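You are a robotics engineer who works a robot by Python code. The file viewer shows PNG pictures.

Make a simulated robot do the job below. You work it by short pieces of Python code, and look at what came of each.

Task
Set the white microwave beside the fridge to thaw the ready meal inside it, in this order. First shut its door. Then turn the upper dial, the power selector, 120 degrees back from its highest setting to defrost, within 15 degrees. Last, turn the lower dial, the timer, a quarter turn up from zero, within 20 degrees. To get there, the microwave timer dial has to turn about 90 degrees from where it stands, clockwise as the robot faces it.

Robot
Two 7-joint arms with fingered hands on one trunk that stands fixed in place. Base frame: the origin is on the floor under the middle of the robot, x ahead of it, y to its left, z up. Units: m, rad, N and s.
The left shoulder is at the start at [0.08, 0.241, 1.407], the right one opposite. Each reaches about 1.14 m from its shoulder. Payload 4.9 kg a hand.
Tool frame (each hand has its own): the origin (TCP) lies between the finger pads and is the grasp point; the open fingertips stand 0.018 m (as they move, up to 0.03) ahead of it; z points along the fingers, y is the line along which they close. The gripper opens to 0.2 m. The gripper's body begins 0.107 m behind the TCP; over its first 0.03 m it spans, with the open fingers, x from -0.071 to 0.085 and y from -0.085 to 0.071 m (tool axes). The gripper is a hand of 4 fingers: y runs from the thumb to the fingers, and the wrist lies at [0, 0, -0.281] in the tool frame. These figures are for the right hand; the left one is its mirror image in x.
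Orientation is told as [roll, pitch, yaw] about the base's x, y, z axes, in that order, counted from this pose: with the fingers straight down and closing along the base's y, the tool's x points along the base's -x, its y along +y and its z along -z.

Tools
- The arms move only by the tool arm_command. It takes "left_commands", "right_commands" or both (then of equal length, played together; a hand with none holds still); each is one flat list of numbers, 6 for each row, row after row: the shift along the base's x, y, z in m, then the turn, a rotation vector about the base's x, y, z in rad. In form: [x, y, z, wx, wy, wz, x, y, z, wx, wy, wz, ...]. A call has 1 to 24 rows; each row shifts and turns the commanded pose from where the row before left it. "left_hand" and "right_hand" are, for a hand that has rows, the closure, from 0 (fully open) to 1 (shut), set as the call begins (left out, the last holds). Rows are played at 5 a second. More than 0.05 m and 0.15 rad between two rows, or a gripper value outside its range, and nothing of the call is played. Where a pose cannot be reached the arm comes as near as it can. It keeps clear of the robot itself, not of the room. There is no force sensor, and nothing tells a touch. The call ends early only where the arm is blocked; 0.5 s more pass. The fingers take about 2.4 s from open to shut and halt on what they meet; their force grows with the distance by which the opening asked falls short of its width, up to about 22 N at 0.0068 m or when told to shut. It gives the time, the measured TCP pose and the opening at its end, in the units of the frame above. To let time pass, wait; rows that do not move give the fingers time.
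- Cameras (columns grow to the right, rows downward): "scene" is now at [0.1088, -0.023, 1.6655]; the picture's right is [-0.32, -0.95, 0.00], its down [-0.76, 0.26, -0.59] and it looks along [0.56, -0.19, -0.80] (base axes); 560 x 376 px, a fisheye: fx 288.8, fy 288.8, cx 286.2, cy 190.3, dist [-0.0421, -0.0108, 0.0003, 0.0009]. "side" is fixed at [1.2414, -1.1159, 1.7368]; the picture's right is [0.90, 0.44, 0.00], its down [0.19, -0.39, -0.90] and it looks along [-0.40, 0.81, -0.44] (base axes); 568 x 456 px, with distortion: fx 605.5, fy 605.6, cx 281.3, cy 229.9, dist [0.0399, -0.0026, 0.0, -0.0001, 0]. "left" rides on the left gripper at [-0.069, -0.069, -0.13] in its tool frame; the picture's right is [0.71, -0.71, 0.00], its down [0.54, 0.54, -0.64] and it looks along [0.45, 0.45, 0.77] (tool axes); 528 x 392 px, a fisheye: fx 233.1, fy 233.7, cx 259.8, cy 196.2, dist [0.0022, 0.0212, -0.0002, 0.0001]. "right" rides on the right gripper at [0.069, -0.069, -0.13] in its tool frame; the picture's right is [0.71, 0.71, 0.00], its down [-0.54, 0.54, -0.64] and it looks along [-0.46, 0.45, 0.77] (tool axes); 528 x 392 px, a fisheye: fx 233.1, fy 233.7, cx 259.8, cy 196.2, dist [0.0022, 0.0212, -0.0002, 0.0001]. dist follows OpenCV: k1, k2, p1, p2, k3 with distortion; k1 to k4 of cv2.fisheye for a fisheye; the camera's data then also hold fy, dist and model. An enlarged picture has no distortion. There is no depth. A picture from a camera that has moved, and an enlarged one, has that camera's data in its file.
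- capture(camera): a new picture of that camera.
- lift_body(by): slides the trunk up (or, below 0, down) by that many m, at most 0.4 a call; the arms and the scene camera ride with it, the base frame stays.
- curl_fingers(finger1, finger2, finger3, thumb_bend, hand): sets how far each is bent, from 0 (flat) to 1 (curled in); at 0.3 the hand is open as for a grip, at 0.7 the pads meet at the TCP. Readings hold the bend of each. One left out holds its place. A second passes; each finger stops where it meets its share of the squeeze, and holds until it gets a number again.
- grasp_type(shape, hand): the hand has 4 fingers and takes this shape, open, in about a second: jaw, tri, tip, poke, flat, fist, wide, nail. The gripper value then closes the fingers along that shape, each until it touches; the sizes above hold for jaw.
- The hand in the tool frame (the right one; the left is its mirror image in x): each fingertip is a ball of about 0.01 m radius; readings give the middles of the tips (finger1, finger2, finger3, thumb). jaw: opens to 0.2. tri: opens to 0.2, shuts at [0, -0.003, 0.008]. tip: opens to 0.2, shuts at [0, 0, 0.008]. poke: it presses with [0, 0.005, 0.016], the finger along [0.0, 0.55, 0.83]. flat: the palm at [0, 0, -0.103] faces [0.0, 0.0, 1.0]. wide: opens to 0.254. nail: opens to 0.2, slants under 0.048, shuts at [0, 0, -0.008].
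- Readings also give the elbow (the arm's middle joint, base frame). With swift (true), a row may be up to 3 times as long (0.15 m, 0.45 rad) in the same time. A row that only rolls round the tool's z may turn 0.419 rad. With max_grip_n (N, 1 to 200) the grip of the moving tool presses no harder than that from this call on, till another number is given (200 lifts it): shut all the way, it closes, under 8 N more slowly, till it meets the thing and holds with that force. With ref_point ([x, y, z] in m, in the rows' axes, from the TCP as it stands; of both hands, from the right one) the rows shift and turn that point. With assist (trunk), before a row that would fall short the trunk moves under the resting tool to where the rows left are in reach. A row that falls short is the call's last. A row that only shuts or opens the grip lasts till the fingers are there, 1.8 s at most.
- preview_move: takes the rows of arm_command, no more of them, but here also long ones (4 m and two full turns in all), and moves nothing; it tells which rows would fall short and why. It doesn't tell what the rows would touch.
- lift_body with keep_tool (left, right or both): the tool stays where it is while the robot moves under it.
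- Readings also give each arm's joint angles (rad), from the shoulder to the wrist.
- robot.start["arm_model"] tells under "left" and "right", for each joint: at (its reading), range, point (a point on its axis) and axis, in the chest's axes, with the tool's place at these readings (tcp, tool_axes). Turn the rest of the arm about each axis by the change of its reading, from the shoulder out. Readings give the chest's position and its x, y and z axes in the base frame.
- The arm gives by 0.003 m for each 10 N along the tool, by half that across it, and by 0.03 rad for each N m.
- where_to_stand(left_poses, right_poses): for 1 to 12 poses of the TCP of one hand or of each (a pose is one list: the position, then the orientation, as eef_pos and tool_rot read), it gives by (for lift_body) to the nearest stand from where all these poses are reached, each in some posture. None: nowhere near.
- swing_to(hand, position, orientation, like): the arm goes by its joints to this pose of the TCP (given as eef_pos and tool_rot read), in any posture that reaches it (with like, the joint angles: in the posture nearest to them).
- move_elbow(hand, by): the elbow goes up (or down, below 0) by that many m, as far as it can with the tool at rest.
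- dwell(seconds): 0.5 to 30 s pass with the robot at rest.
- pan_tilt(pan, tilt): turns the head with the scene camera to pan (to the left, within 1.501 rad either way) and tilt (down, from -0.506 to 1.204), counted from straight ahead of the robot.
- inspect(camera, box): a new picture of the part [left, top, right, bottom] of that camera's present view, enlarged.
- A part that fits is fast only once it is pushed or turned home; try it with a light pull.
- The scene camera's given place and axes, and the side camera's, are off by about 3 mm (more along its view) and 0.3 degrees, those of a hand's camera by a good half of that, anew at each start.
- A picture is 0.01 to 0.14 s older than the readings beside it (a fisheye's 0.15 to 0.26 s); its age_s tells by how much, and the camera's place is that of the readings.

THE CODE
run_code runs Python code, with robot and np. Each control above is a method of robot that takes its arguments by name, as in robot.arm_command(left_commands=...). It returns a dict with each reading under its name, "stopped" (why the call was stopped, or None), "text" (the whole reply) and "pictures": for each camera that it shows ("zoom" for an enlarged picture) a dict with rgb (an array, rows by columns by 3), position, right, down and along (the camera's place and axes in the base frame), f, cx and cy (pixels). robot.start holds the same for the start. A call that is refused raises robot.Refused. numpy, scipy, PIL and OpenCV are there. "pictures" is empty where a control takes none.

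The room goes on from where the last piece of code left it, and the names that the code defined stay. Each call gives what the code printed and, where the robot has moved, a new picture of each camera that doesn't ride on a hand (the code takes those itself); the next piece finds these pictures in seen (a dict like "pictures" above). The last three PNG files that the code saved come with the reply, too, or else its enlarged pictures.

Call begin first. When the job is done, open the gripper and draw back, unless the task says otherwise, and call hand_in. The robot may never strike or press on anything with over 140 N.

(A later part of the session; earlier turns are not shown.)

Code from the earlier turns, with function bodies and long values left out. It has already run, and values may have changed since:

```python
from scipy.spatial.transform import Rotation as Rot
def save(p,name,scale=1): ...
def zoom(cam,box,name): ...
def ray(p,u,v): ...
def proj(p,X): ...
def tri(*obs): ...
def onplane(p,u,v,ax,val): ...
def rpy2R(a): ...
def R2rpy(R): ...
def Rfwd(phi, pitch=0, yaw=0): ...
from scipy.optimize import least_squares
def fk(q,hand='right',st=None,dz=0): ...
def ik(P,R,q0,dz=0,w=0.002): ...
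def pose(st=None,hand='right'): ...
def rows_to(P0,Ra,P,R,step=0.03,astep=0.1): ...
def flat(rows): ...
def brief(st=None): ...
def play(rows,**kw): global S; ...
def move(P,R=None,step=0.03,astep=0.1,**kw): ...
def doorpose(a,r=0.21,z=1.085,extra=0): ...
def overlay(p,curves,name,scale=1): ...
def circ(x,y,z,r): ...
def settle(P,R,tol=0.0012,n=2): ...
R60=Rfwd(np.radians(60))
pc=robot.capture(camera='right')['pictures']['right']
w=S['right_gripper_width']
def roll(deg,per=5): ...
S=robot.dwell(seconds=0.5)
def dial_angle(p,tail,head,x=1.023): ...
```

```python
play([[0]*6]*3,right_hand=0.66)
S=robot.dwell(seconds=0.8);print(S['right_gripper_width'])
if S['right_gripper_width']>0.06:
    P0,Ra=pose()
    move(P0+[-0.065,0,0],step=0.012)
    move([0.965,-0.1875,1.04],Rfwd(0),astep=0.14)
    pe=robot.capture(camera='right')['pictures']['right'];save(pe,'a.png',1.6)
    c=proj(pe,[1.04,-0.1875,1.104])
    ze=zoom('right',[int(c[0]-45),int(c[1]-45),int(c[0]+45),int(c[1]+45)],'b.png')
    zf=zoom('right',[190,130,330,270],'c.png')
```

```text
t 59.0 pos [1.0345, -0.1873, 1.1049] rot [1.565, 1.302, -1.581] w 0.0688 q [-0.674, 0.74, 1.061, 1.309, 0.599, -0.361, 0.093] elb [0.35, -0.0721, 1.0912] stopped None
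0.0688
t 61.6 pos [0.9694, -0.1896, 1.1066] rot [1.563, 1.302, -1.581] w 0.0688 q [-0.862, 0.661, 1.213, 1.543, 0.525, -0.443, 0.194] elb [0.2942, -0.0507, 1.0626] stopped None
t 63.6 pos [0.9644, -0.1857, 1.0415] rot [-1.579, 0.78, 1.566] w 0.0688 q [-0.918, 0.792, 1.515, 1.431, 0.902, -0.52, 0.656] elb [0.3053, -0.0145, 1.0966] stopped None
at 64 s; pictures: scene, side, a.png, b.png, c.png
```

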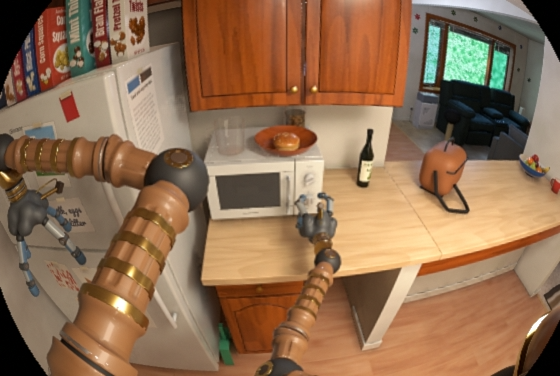

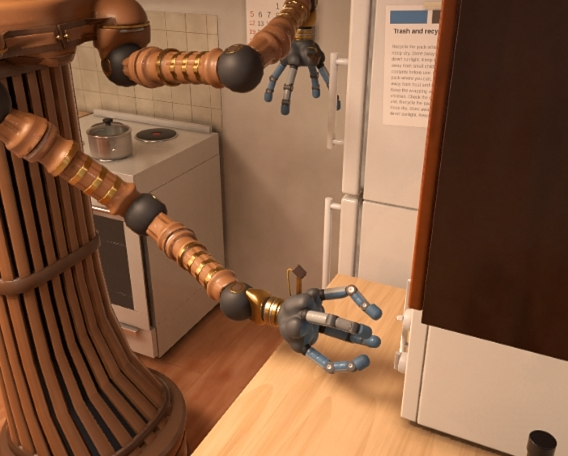

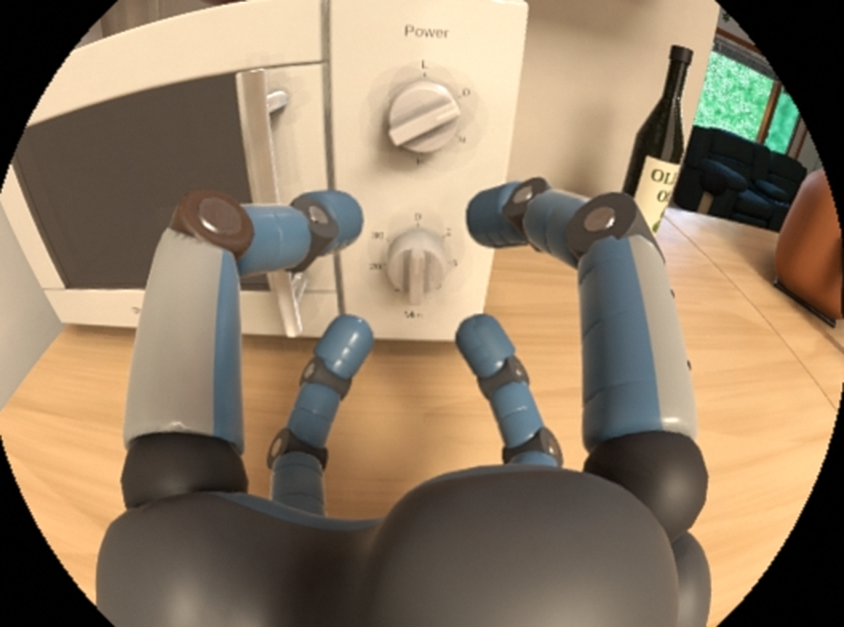

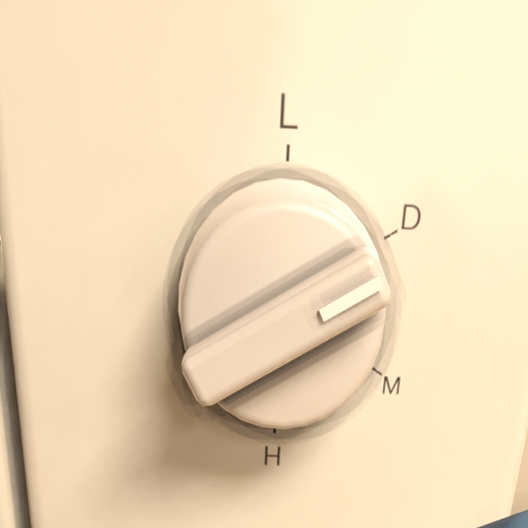

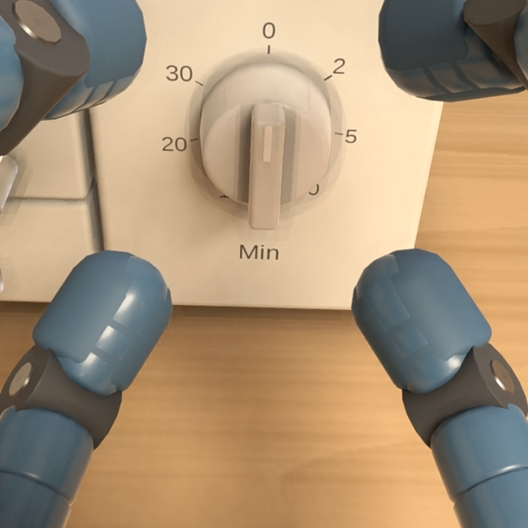

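```python
print('power angle',dial_angle(ze,(321,317),(379,286)),dial_angle(ze,(210,405),(389,305)))
print('timer angle',dial_angle(zf,(264,228),(268,126)))
T=[onplane(zf,*q,0,1.058) for q in [(269,49),(328,78),(339,134),(195,140),(199,84)]];T=np.array(T);print(T)
f=lambda c:np.hypot(T[:,1]-c[0],T[:,2]-c[1])-c[2]
print(least_squares(f,[-.187,1.005,.024]).x)
print('upper',(onplane(ze,288,153,0,1.058)+onplane(ze,274,428,0,1.058))/2)
zk=zoom('scene',[180,255,240,305],'a.png')
zl=zoom('side',[310,255,380,315],'b.png')
zm=zoom('side',[200,260,430,410],'c.png')
```

```text
power angle 64.79385920917399 63.41389973558787
timer angle 2.17632142405178
[[ 1.058  -0.1874  1.0287]
 [ 1.058  -0.2049  1.0192]
 [ 1.058  -0.2092  0.9998]
 [ 1.058  -0.164   0.9979]
 [ 1.058  -0.1664  1.0175]]
[-0.1863  1.0052  0.0235]
upper [ 1.058  -0.1908  1.1012]
at 64 s; pictures: a.png, b.png, c.png
```

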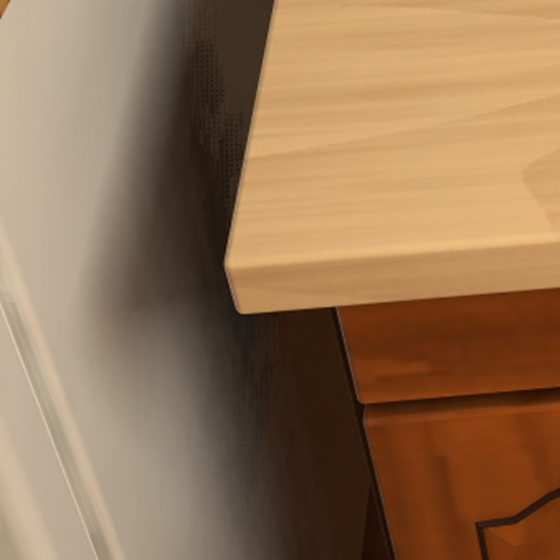

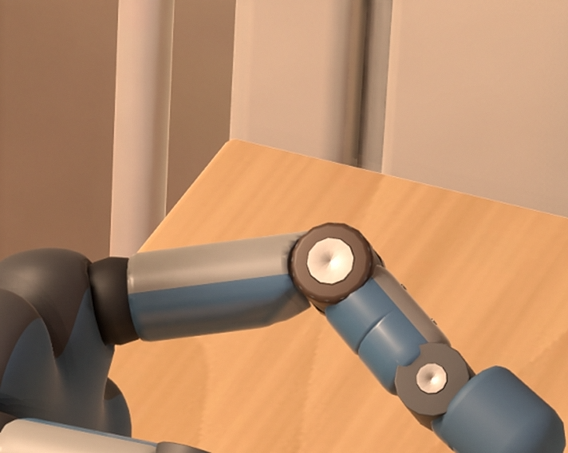

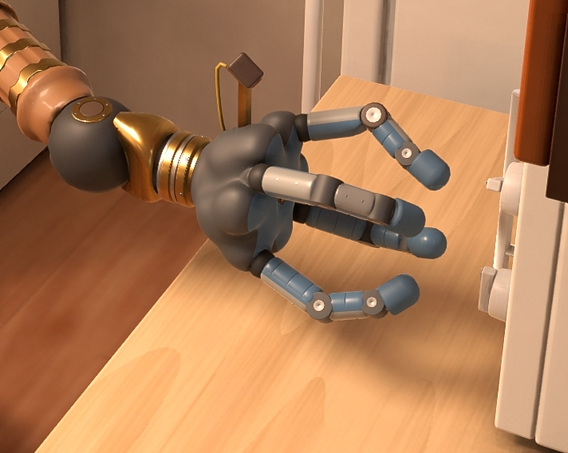

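```python
print('counter corner',tri((zk,225,265),(zl,230,140)))
P0,Ra=pose()
# the knuckles of finger1 (top) and finger3 (bottom) lie in the tool's y=0 or x=0 plane
for nm,(u,v) in dict(top=(373,115),bot=(319,305),toptip=(432,172),bottip=(402,292)).items():
    o,d=ray(zm,u,v)
    n=Ra[:,0]
    X=o+d*((P0-o)@n)/(d@n);n2=Ra[:,1];X2=o+d*((P0-o)@n2)/(d@n2)
    print(nm,Ra.T@(X-P0),Ra.T@(X2-P0))
rows=rows_to(P0,Ra,[1.034,-0.187,1.005],Rfwd(0,0.04))+[[0,0,0,np.radians(15),0,0]]*6
print(robot.preview_move(right_commands=flat(rows))['text'])
```

```text
counter corner (array([0.7466, 0.2283, 0.9079]), array([0.0016, 0.0016]))
top [-0.     -0.0819 -0.0561] [0.3872 0.     0.0572]
bot [-0.      0.0749 -0.0545] [-0.9973 -0.     -0.3449]
toptip [-0.     -0.0487  0.0028] [ 0.2666 -0.      0.0672]
bottip [0.     0.0474 0.0057] [-0.479  -0.     -0.1087]
every row is in reach
right fingertips at the last pose, as now bent (base frame): [[1.044, -0.217, 0.971], [1.041, -0.155, 0.971], [1.041, -0.155, 1.033], [1.044, -0.216, 1.033]]
at 64 s; pictures: scene, side
```

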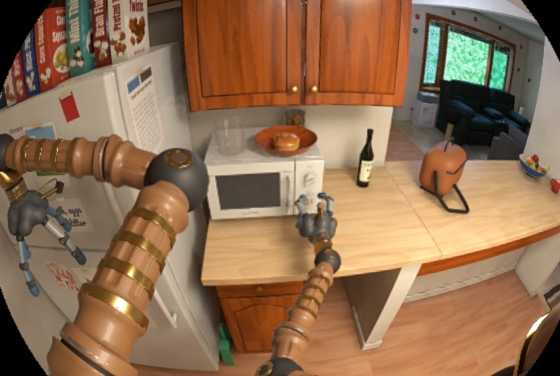

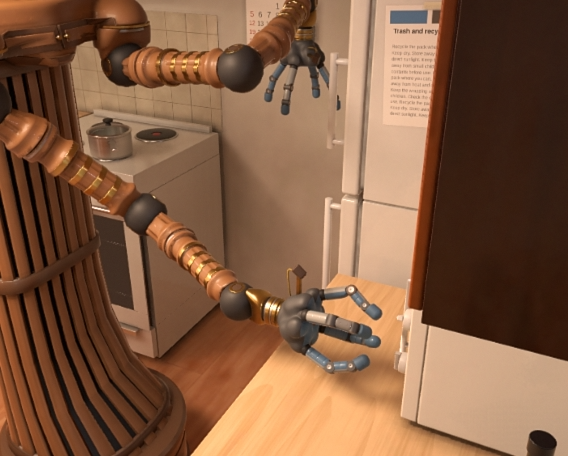

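```python
P0,Ra=pose();Rz=Rfwd(0)
rows=rows_to(P0,Ra,[1.034,-0.187,1.005],Rz)+[[0,0,0,np.radians(15),0,0]]*6
t=robot.preview_move(right_commands=flat(rows))['text'];print(t)
if 'every row' in t:
    move([0.995,-0.187,1.005],Rz,step=0.012)
    move([1.034,-0.187,1.005],Rz,step=0.005)
    pg=robot.capture(camera='right')['pictures']['right'];save(pg,'a.png',1.6)
    zg=zoom('right',[190,110,330,250],'b.png')
    zh=zoom('side',[290,280,450,420],'c.png')
```

```text
every row is in reach
right fingertips at the last pose, as now bent (base frame): [[1.042, -0.218, 0.971], [1.042, -0.155, 0.971], [1.042, -0.155, 1.033], [1.042, -0.217, 1.033]]
t 64.8 pos [0.9943, -0.1878, 1.0028] rot [-1.564, 0.791, 1.575] w 0.0688 q [-0.803, 0.77, 1.422, 1.25, 1.075, -0.457, 0.48] elb [0.3309, -0.0428, 1.0902] stopped None
t 66.8 pos [1.0346, -0.1856, 1.0051] rot [-1.565, 0.785, 1.574] w 0.0688 q [-0.679, 0.826, 1.353, 1.082, 1.168, -0.428, 0.34] elb [0.3682, -0.0616, 1.1126] stopped None
at 67 s; pictures: scene, side, a.png, b.png, c.png
```

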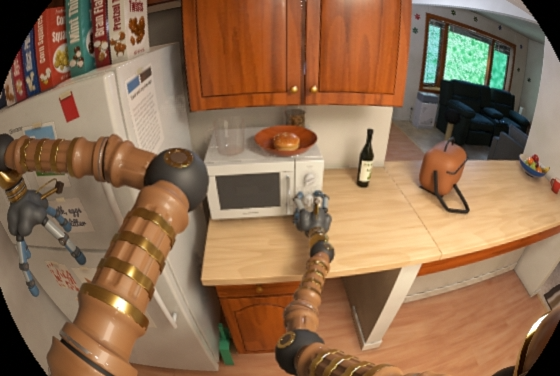

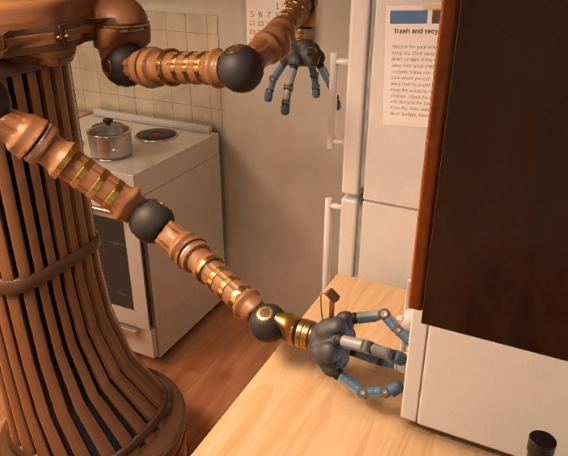

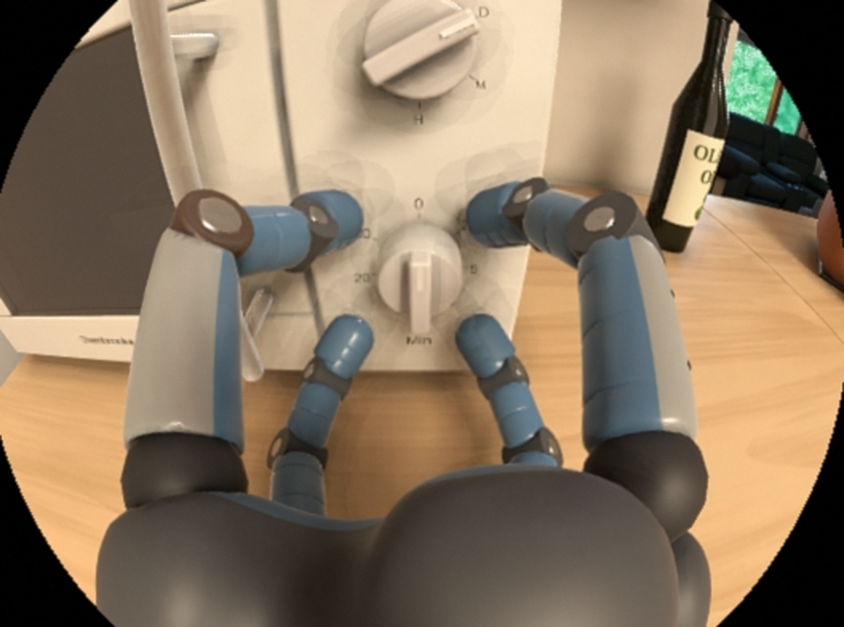

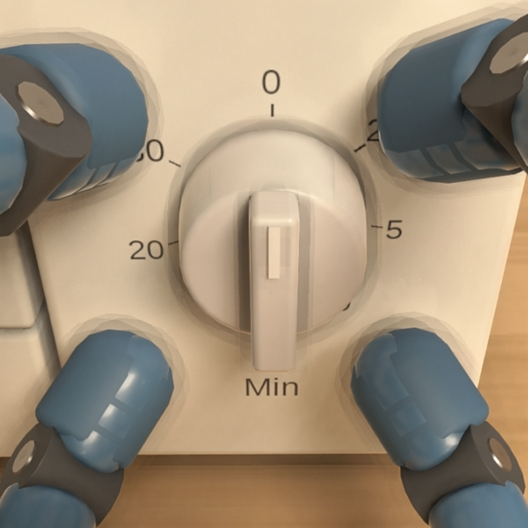

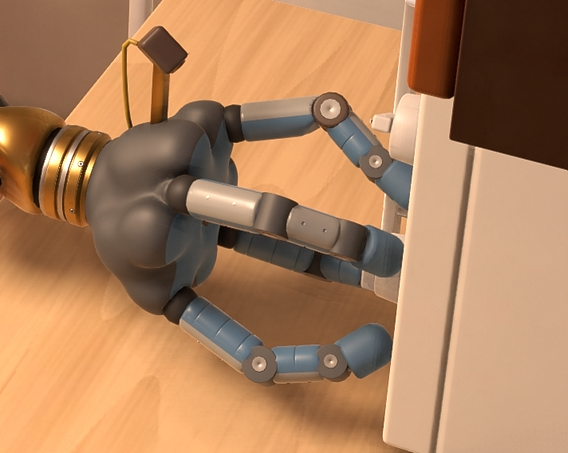

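```python
play([[0,-0.0022,0,0,0,0],[0]*6])
play([[0]*6],right_hand=1.0,max_grip_n=14)
S=robot.dwell(seconds=0.8);brief();print(S['right_fingertips'])
z1=zoom('right',[190,110,330,250],'a.png')
if 0.028<S['right_gripper_width']<0.046:
    roll(45)
    print(S['right_fingertips'])
    z2=zoom('right',[190,110,330,250],'b.png')
    zh=zoom('side',[290,280,450,420],'c.png')
```

```text
t 67.3 pos [1.0335, -0.1873, 1.0056] rot [-1.566, 0.783, 1.575] w 0.0688 q [-0.677, 0.826, 1.353, 1.086, 1.157, -0.429, 0.351] elb [0.3683, -0.0629, 1.1122] stopped None
t 70.2 pos [1.0338, -0.1875, 1.0043] rot [-1.563, 0.783, 1.579] w 0.0348 q [-0.677, 0.824, 1.353, 1.089, 1.154, -0.433, 0.356] elb [0.3683, -0.0629, 1.1122] stopped None
t 71.0 pos [1.034, -0.1875, 1.0043] rot [-1.567, 0.784, 1.577] w 0.0351 q [-0.677, 0.824, 1.353, 1.086, 1.159, -0.431, 0.351] elb [0.3683, -0.0629, 1.1122] stopped None
[[0.0277, 0.0002, 0.0085], [-0.001, 0.0252, 0.0062], [-0.0241, 0.0007, 0.0067], [-0.0002, -0.0256, 0.0068]]
t 73.1 pos [1.0354, -0.1876, 1.0071] rot [-1.572, 0.002, 1.576] w 0.0351 q [-0.691, 0.937, 1.559, 1.084, 1.072, -0.546, 1.014] elb [0.3827, -0.0435, 1.143] stopped None
[[0.0277, 0.0002, 0.0085], [-0.001, 0.0252, 0.0062], [-0.0241, 0.0007, 0.0067], [-0.0002, -0.0256, 0.0068]]
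at 74 s; pictures: scene, side, a.png, b.png, c.png
```

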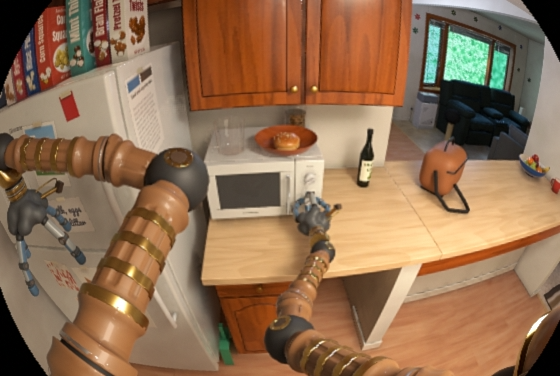

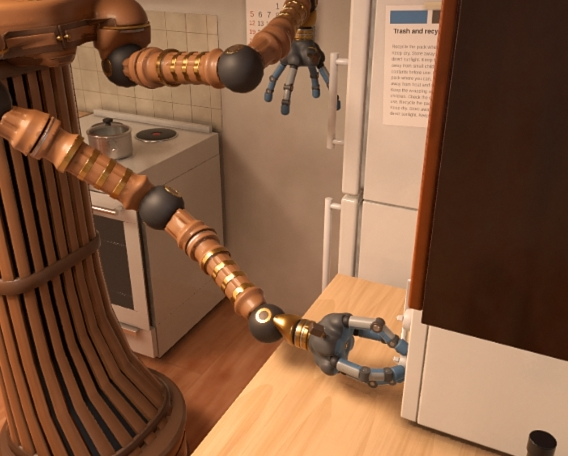

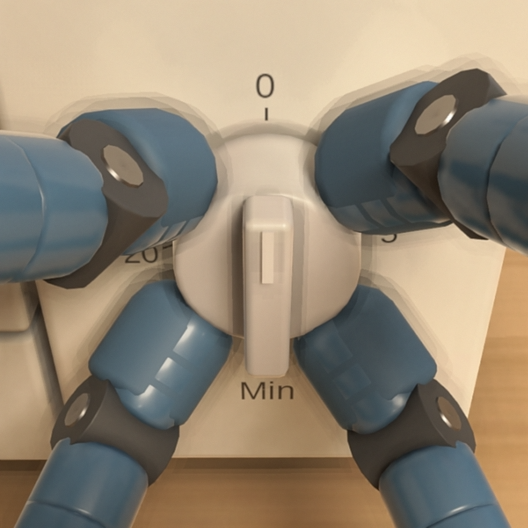

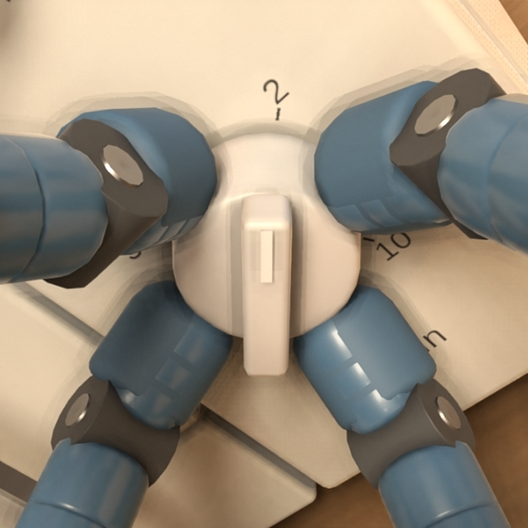

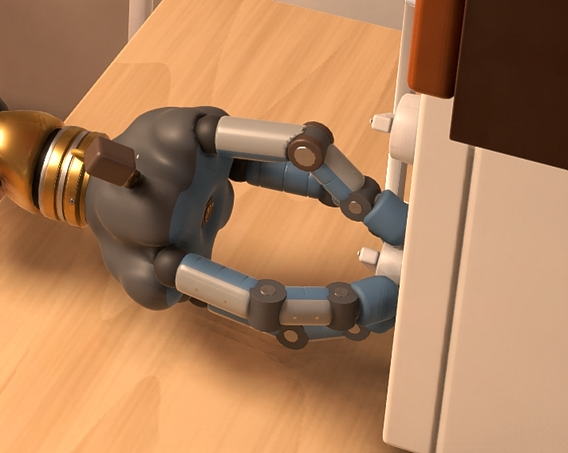

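```python
roll(46)
z2=zoom('right',[190,110,330,250],'a.png')
play([[0]*6]*3,right_hand=0.66)
S=robot.dwell(seconds=0.5);print(S['right_gripper_width'])
if S['right_gripper_width']>0.06:
    P0,Ra=pose()
    move(P0+[-0.065,0,0],step=0.012)
    P0,Ra=pose()
    move(P0+[0,0,0.03],step=0.015)
    move([0.965,-0.1875,1.035],Rfwd(0),astep=0.14)
    pe=robot.capture(camera='right')['pictures']['right'];save(pe,'b.png',1.6)
    zf=zoom('right',[215,110,305,200],'c.png')
```

```text
t 79.7 pos [1.0348, -0.1857, 1.008] rot [-1.574, -0.805, 1.579] w 0.0346 q [-0.677, 1.061, 1.768, 1.084, 0.962, -0.66, 1.696] elb [0.4045, -0.0328, 1.1837] stopped None
t 82.7 pos [1.0367, -0.1887, 1.0056] rot [-1.566, -0.802, 1.573] w 0.0681 q [-0.675, 1.059, 1.768, 1.08, 0.962, -0.656, 1.695] elb [0.4045, -0.0328, 1.1837] stopped None
0.0681
t 85.2 pos [0.9693, -0.1865, 1.0042] rot [-1.565, -0.802, 1.571] w 0.0681 q [-0.846, 1.028, 1.84, 1.34, 0.913, -0.737, 1.843] elb [0.359, 0.0157, 1.1656] stopped None
t 86.3 pos [0.9697, -0.1875, 1.0337] rot [-1.568, -0.805, 1.571] w 0.0681 q [-0.864, 1.065, 1.833, 1.407, 0.836, -0.745, 1.911] elb [0.3641, 0.0262, 1.1816] stopped None
t 89.3 pos [0.9646, -0.1885, 1.0355] rot [-1.578, 0.791, 1.566] w 0.0681 q [-0.881, 0.66, 1.33, 1.419, 0.902, -0.41, 0.82] elb [0.2897, -0.0503, 1.0593] stopped None
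at 90 s; pictures: scene, side, a.png, b.png, c.png
```

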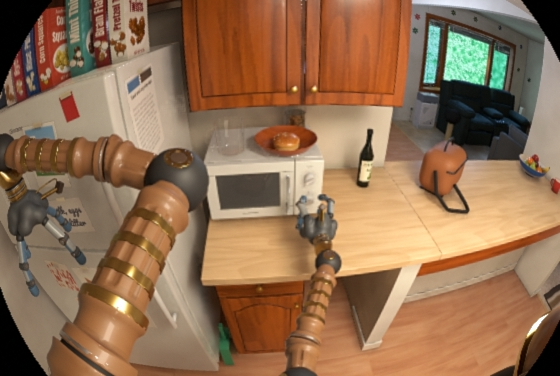

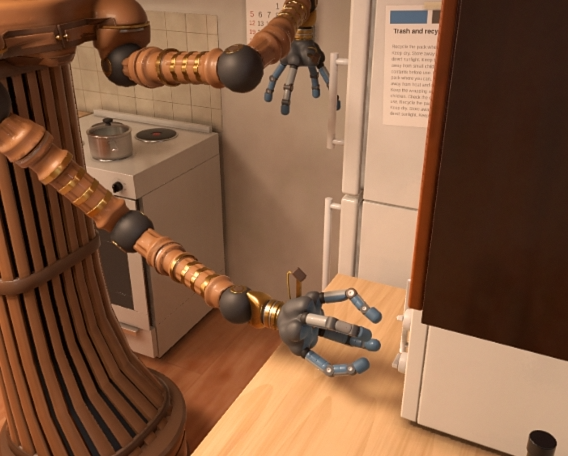

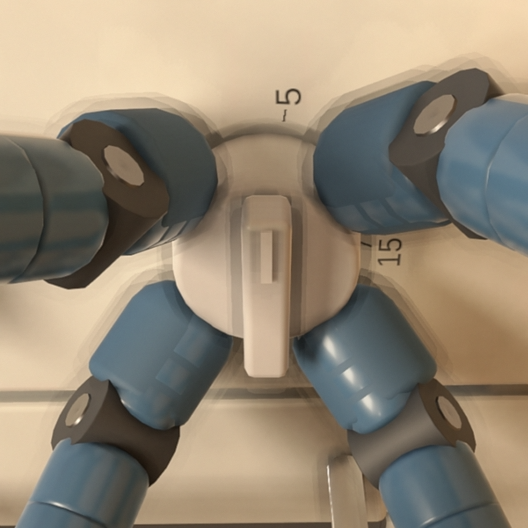

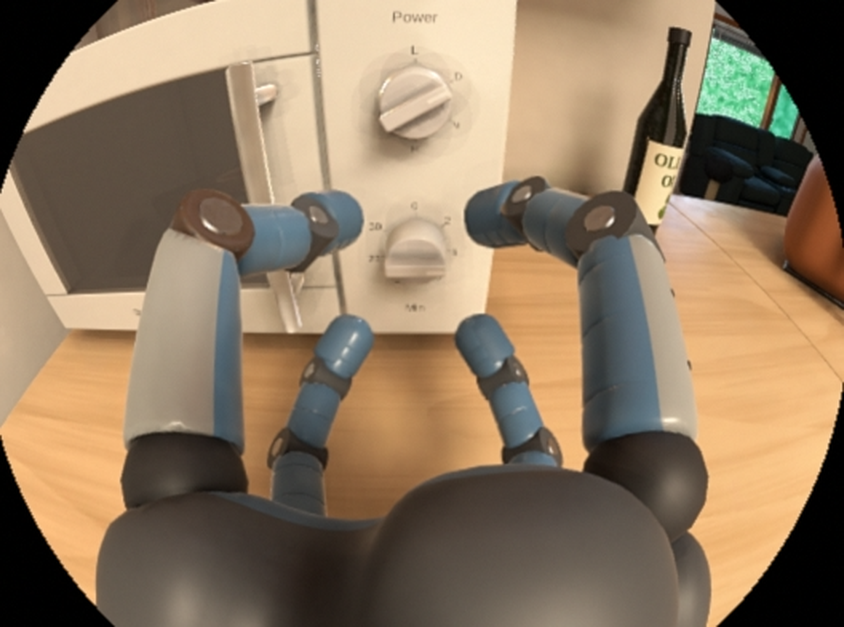

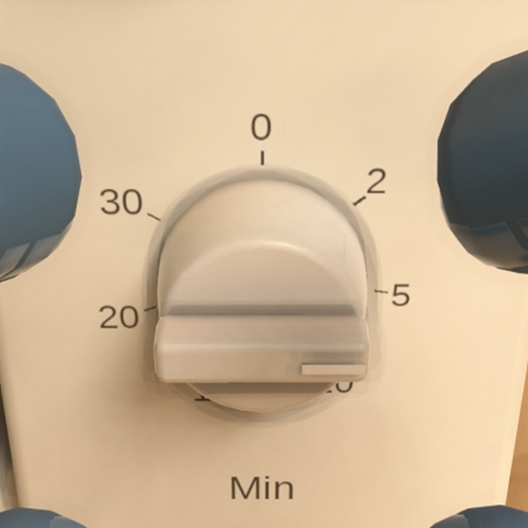

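```python
print('timer',dial_angle(zf,(160,381),(365,381)))
move([0.78,-0.33,1.16],Rfwd(0,0.1))
play([[0]*6]*3,right_hand=0.0,max_grip_n=200)
S=robot.dwell(seconds=1.5);brief()
za_=zoom('scene',[200,110,380,270],'a.png')
zb_=zoom('scene',[280,155,340,220],'b.png')
```

```text
timer 89.60209854986405
t 95.8 pos [0.7796, -0.3285, 1.16] rot [-1.431, 0.776, 1.677] w 0.0682 q [-1.047, 0.682, 1.662, 2.164, 0.476, -1.087, 1.304] elb [0.255, -0.0219, 1.0578] stopped None
t 98.2 pos [0.7795, -0.3284, 1.1602] rot [-1.433, 0.776, 1.676] w 0.1995 q [-1.049, 0.681, 1.662, 2.164, 0.478, -1.087, 1.304] elb [0.255, -0.0219, 1.0578] stopped None
t 99.9 pos [0.7795, -0.3284, 1.1602] rot [-1.433, 0.776, 1.676] w 0.1995 q [-1.049, 0.681, 1.662, 2.164, 0.478, -1.087, 1.304] elb [0.255, -0.0219, 1.0578] stopped None
at 100 s; pictures: scene, side, a.png, b.png
```

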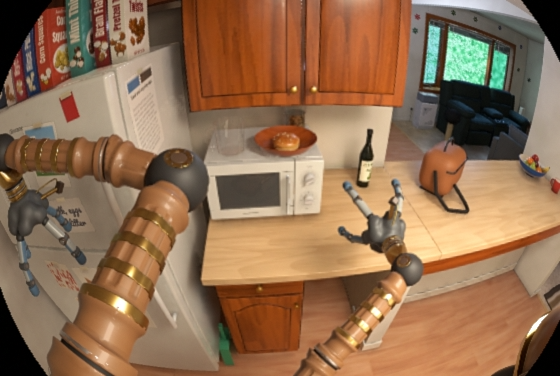

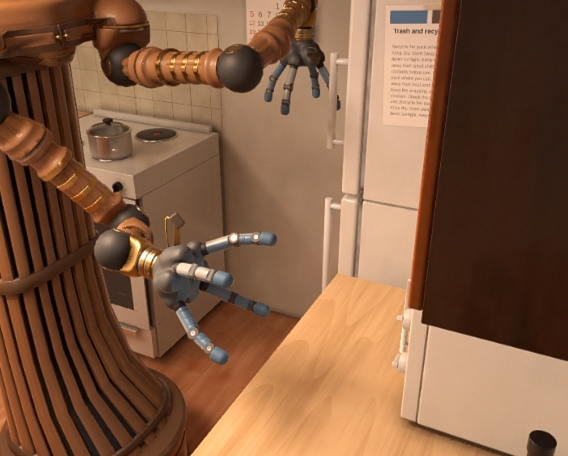

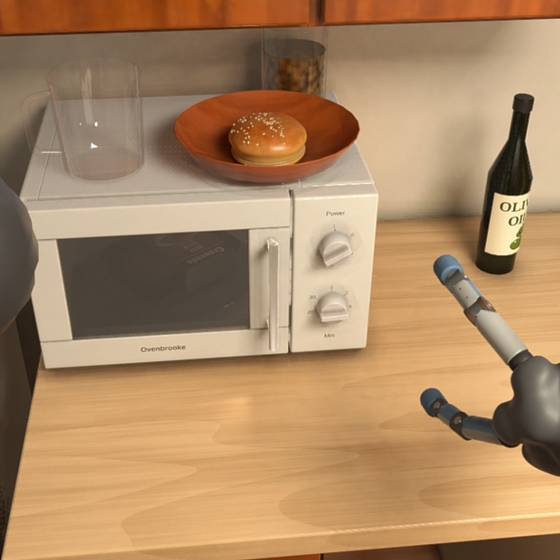

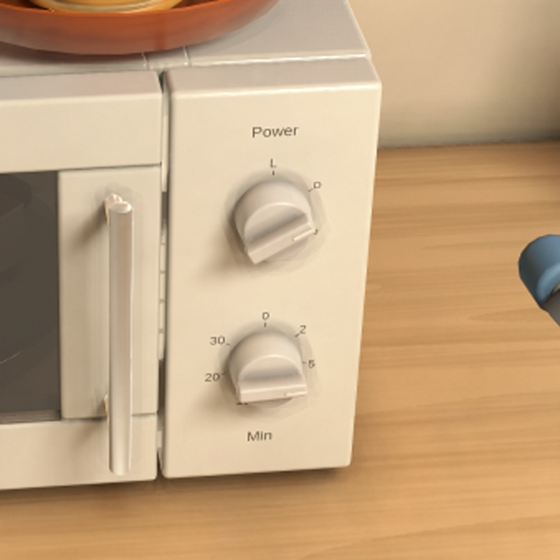

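Request:
hand_in()

```text
Handed in.
```

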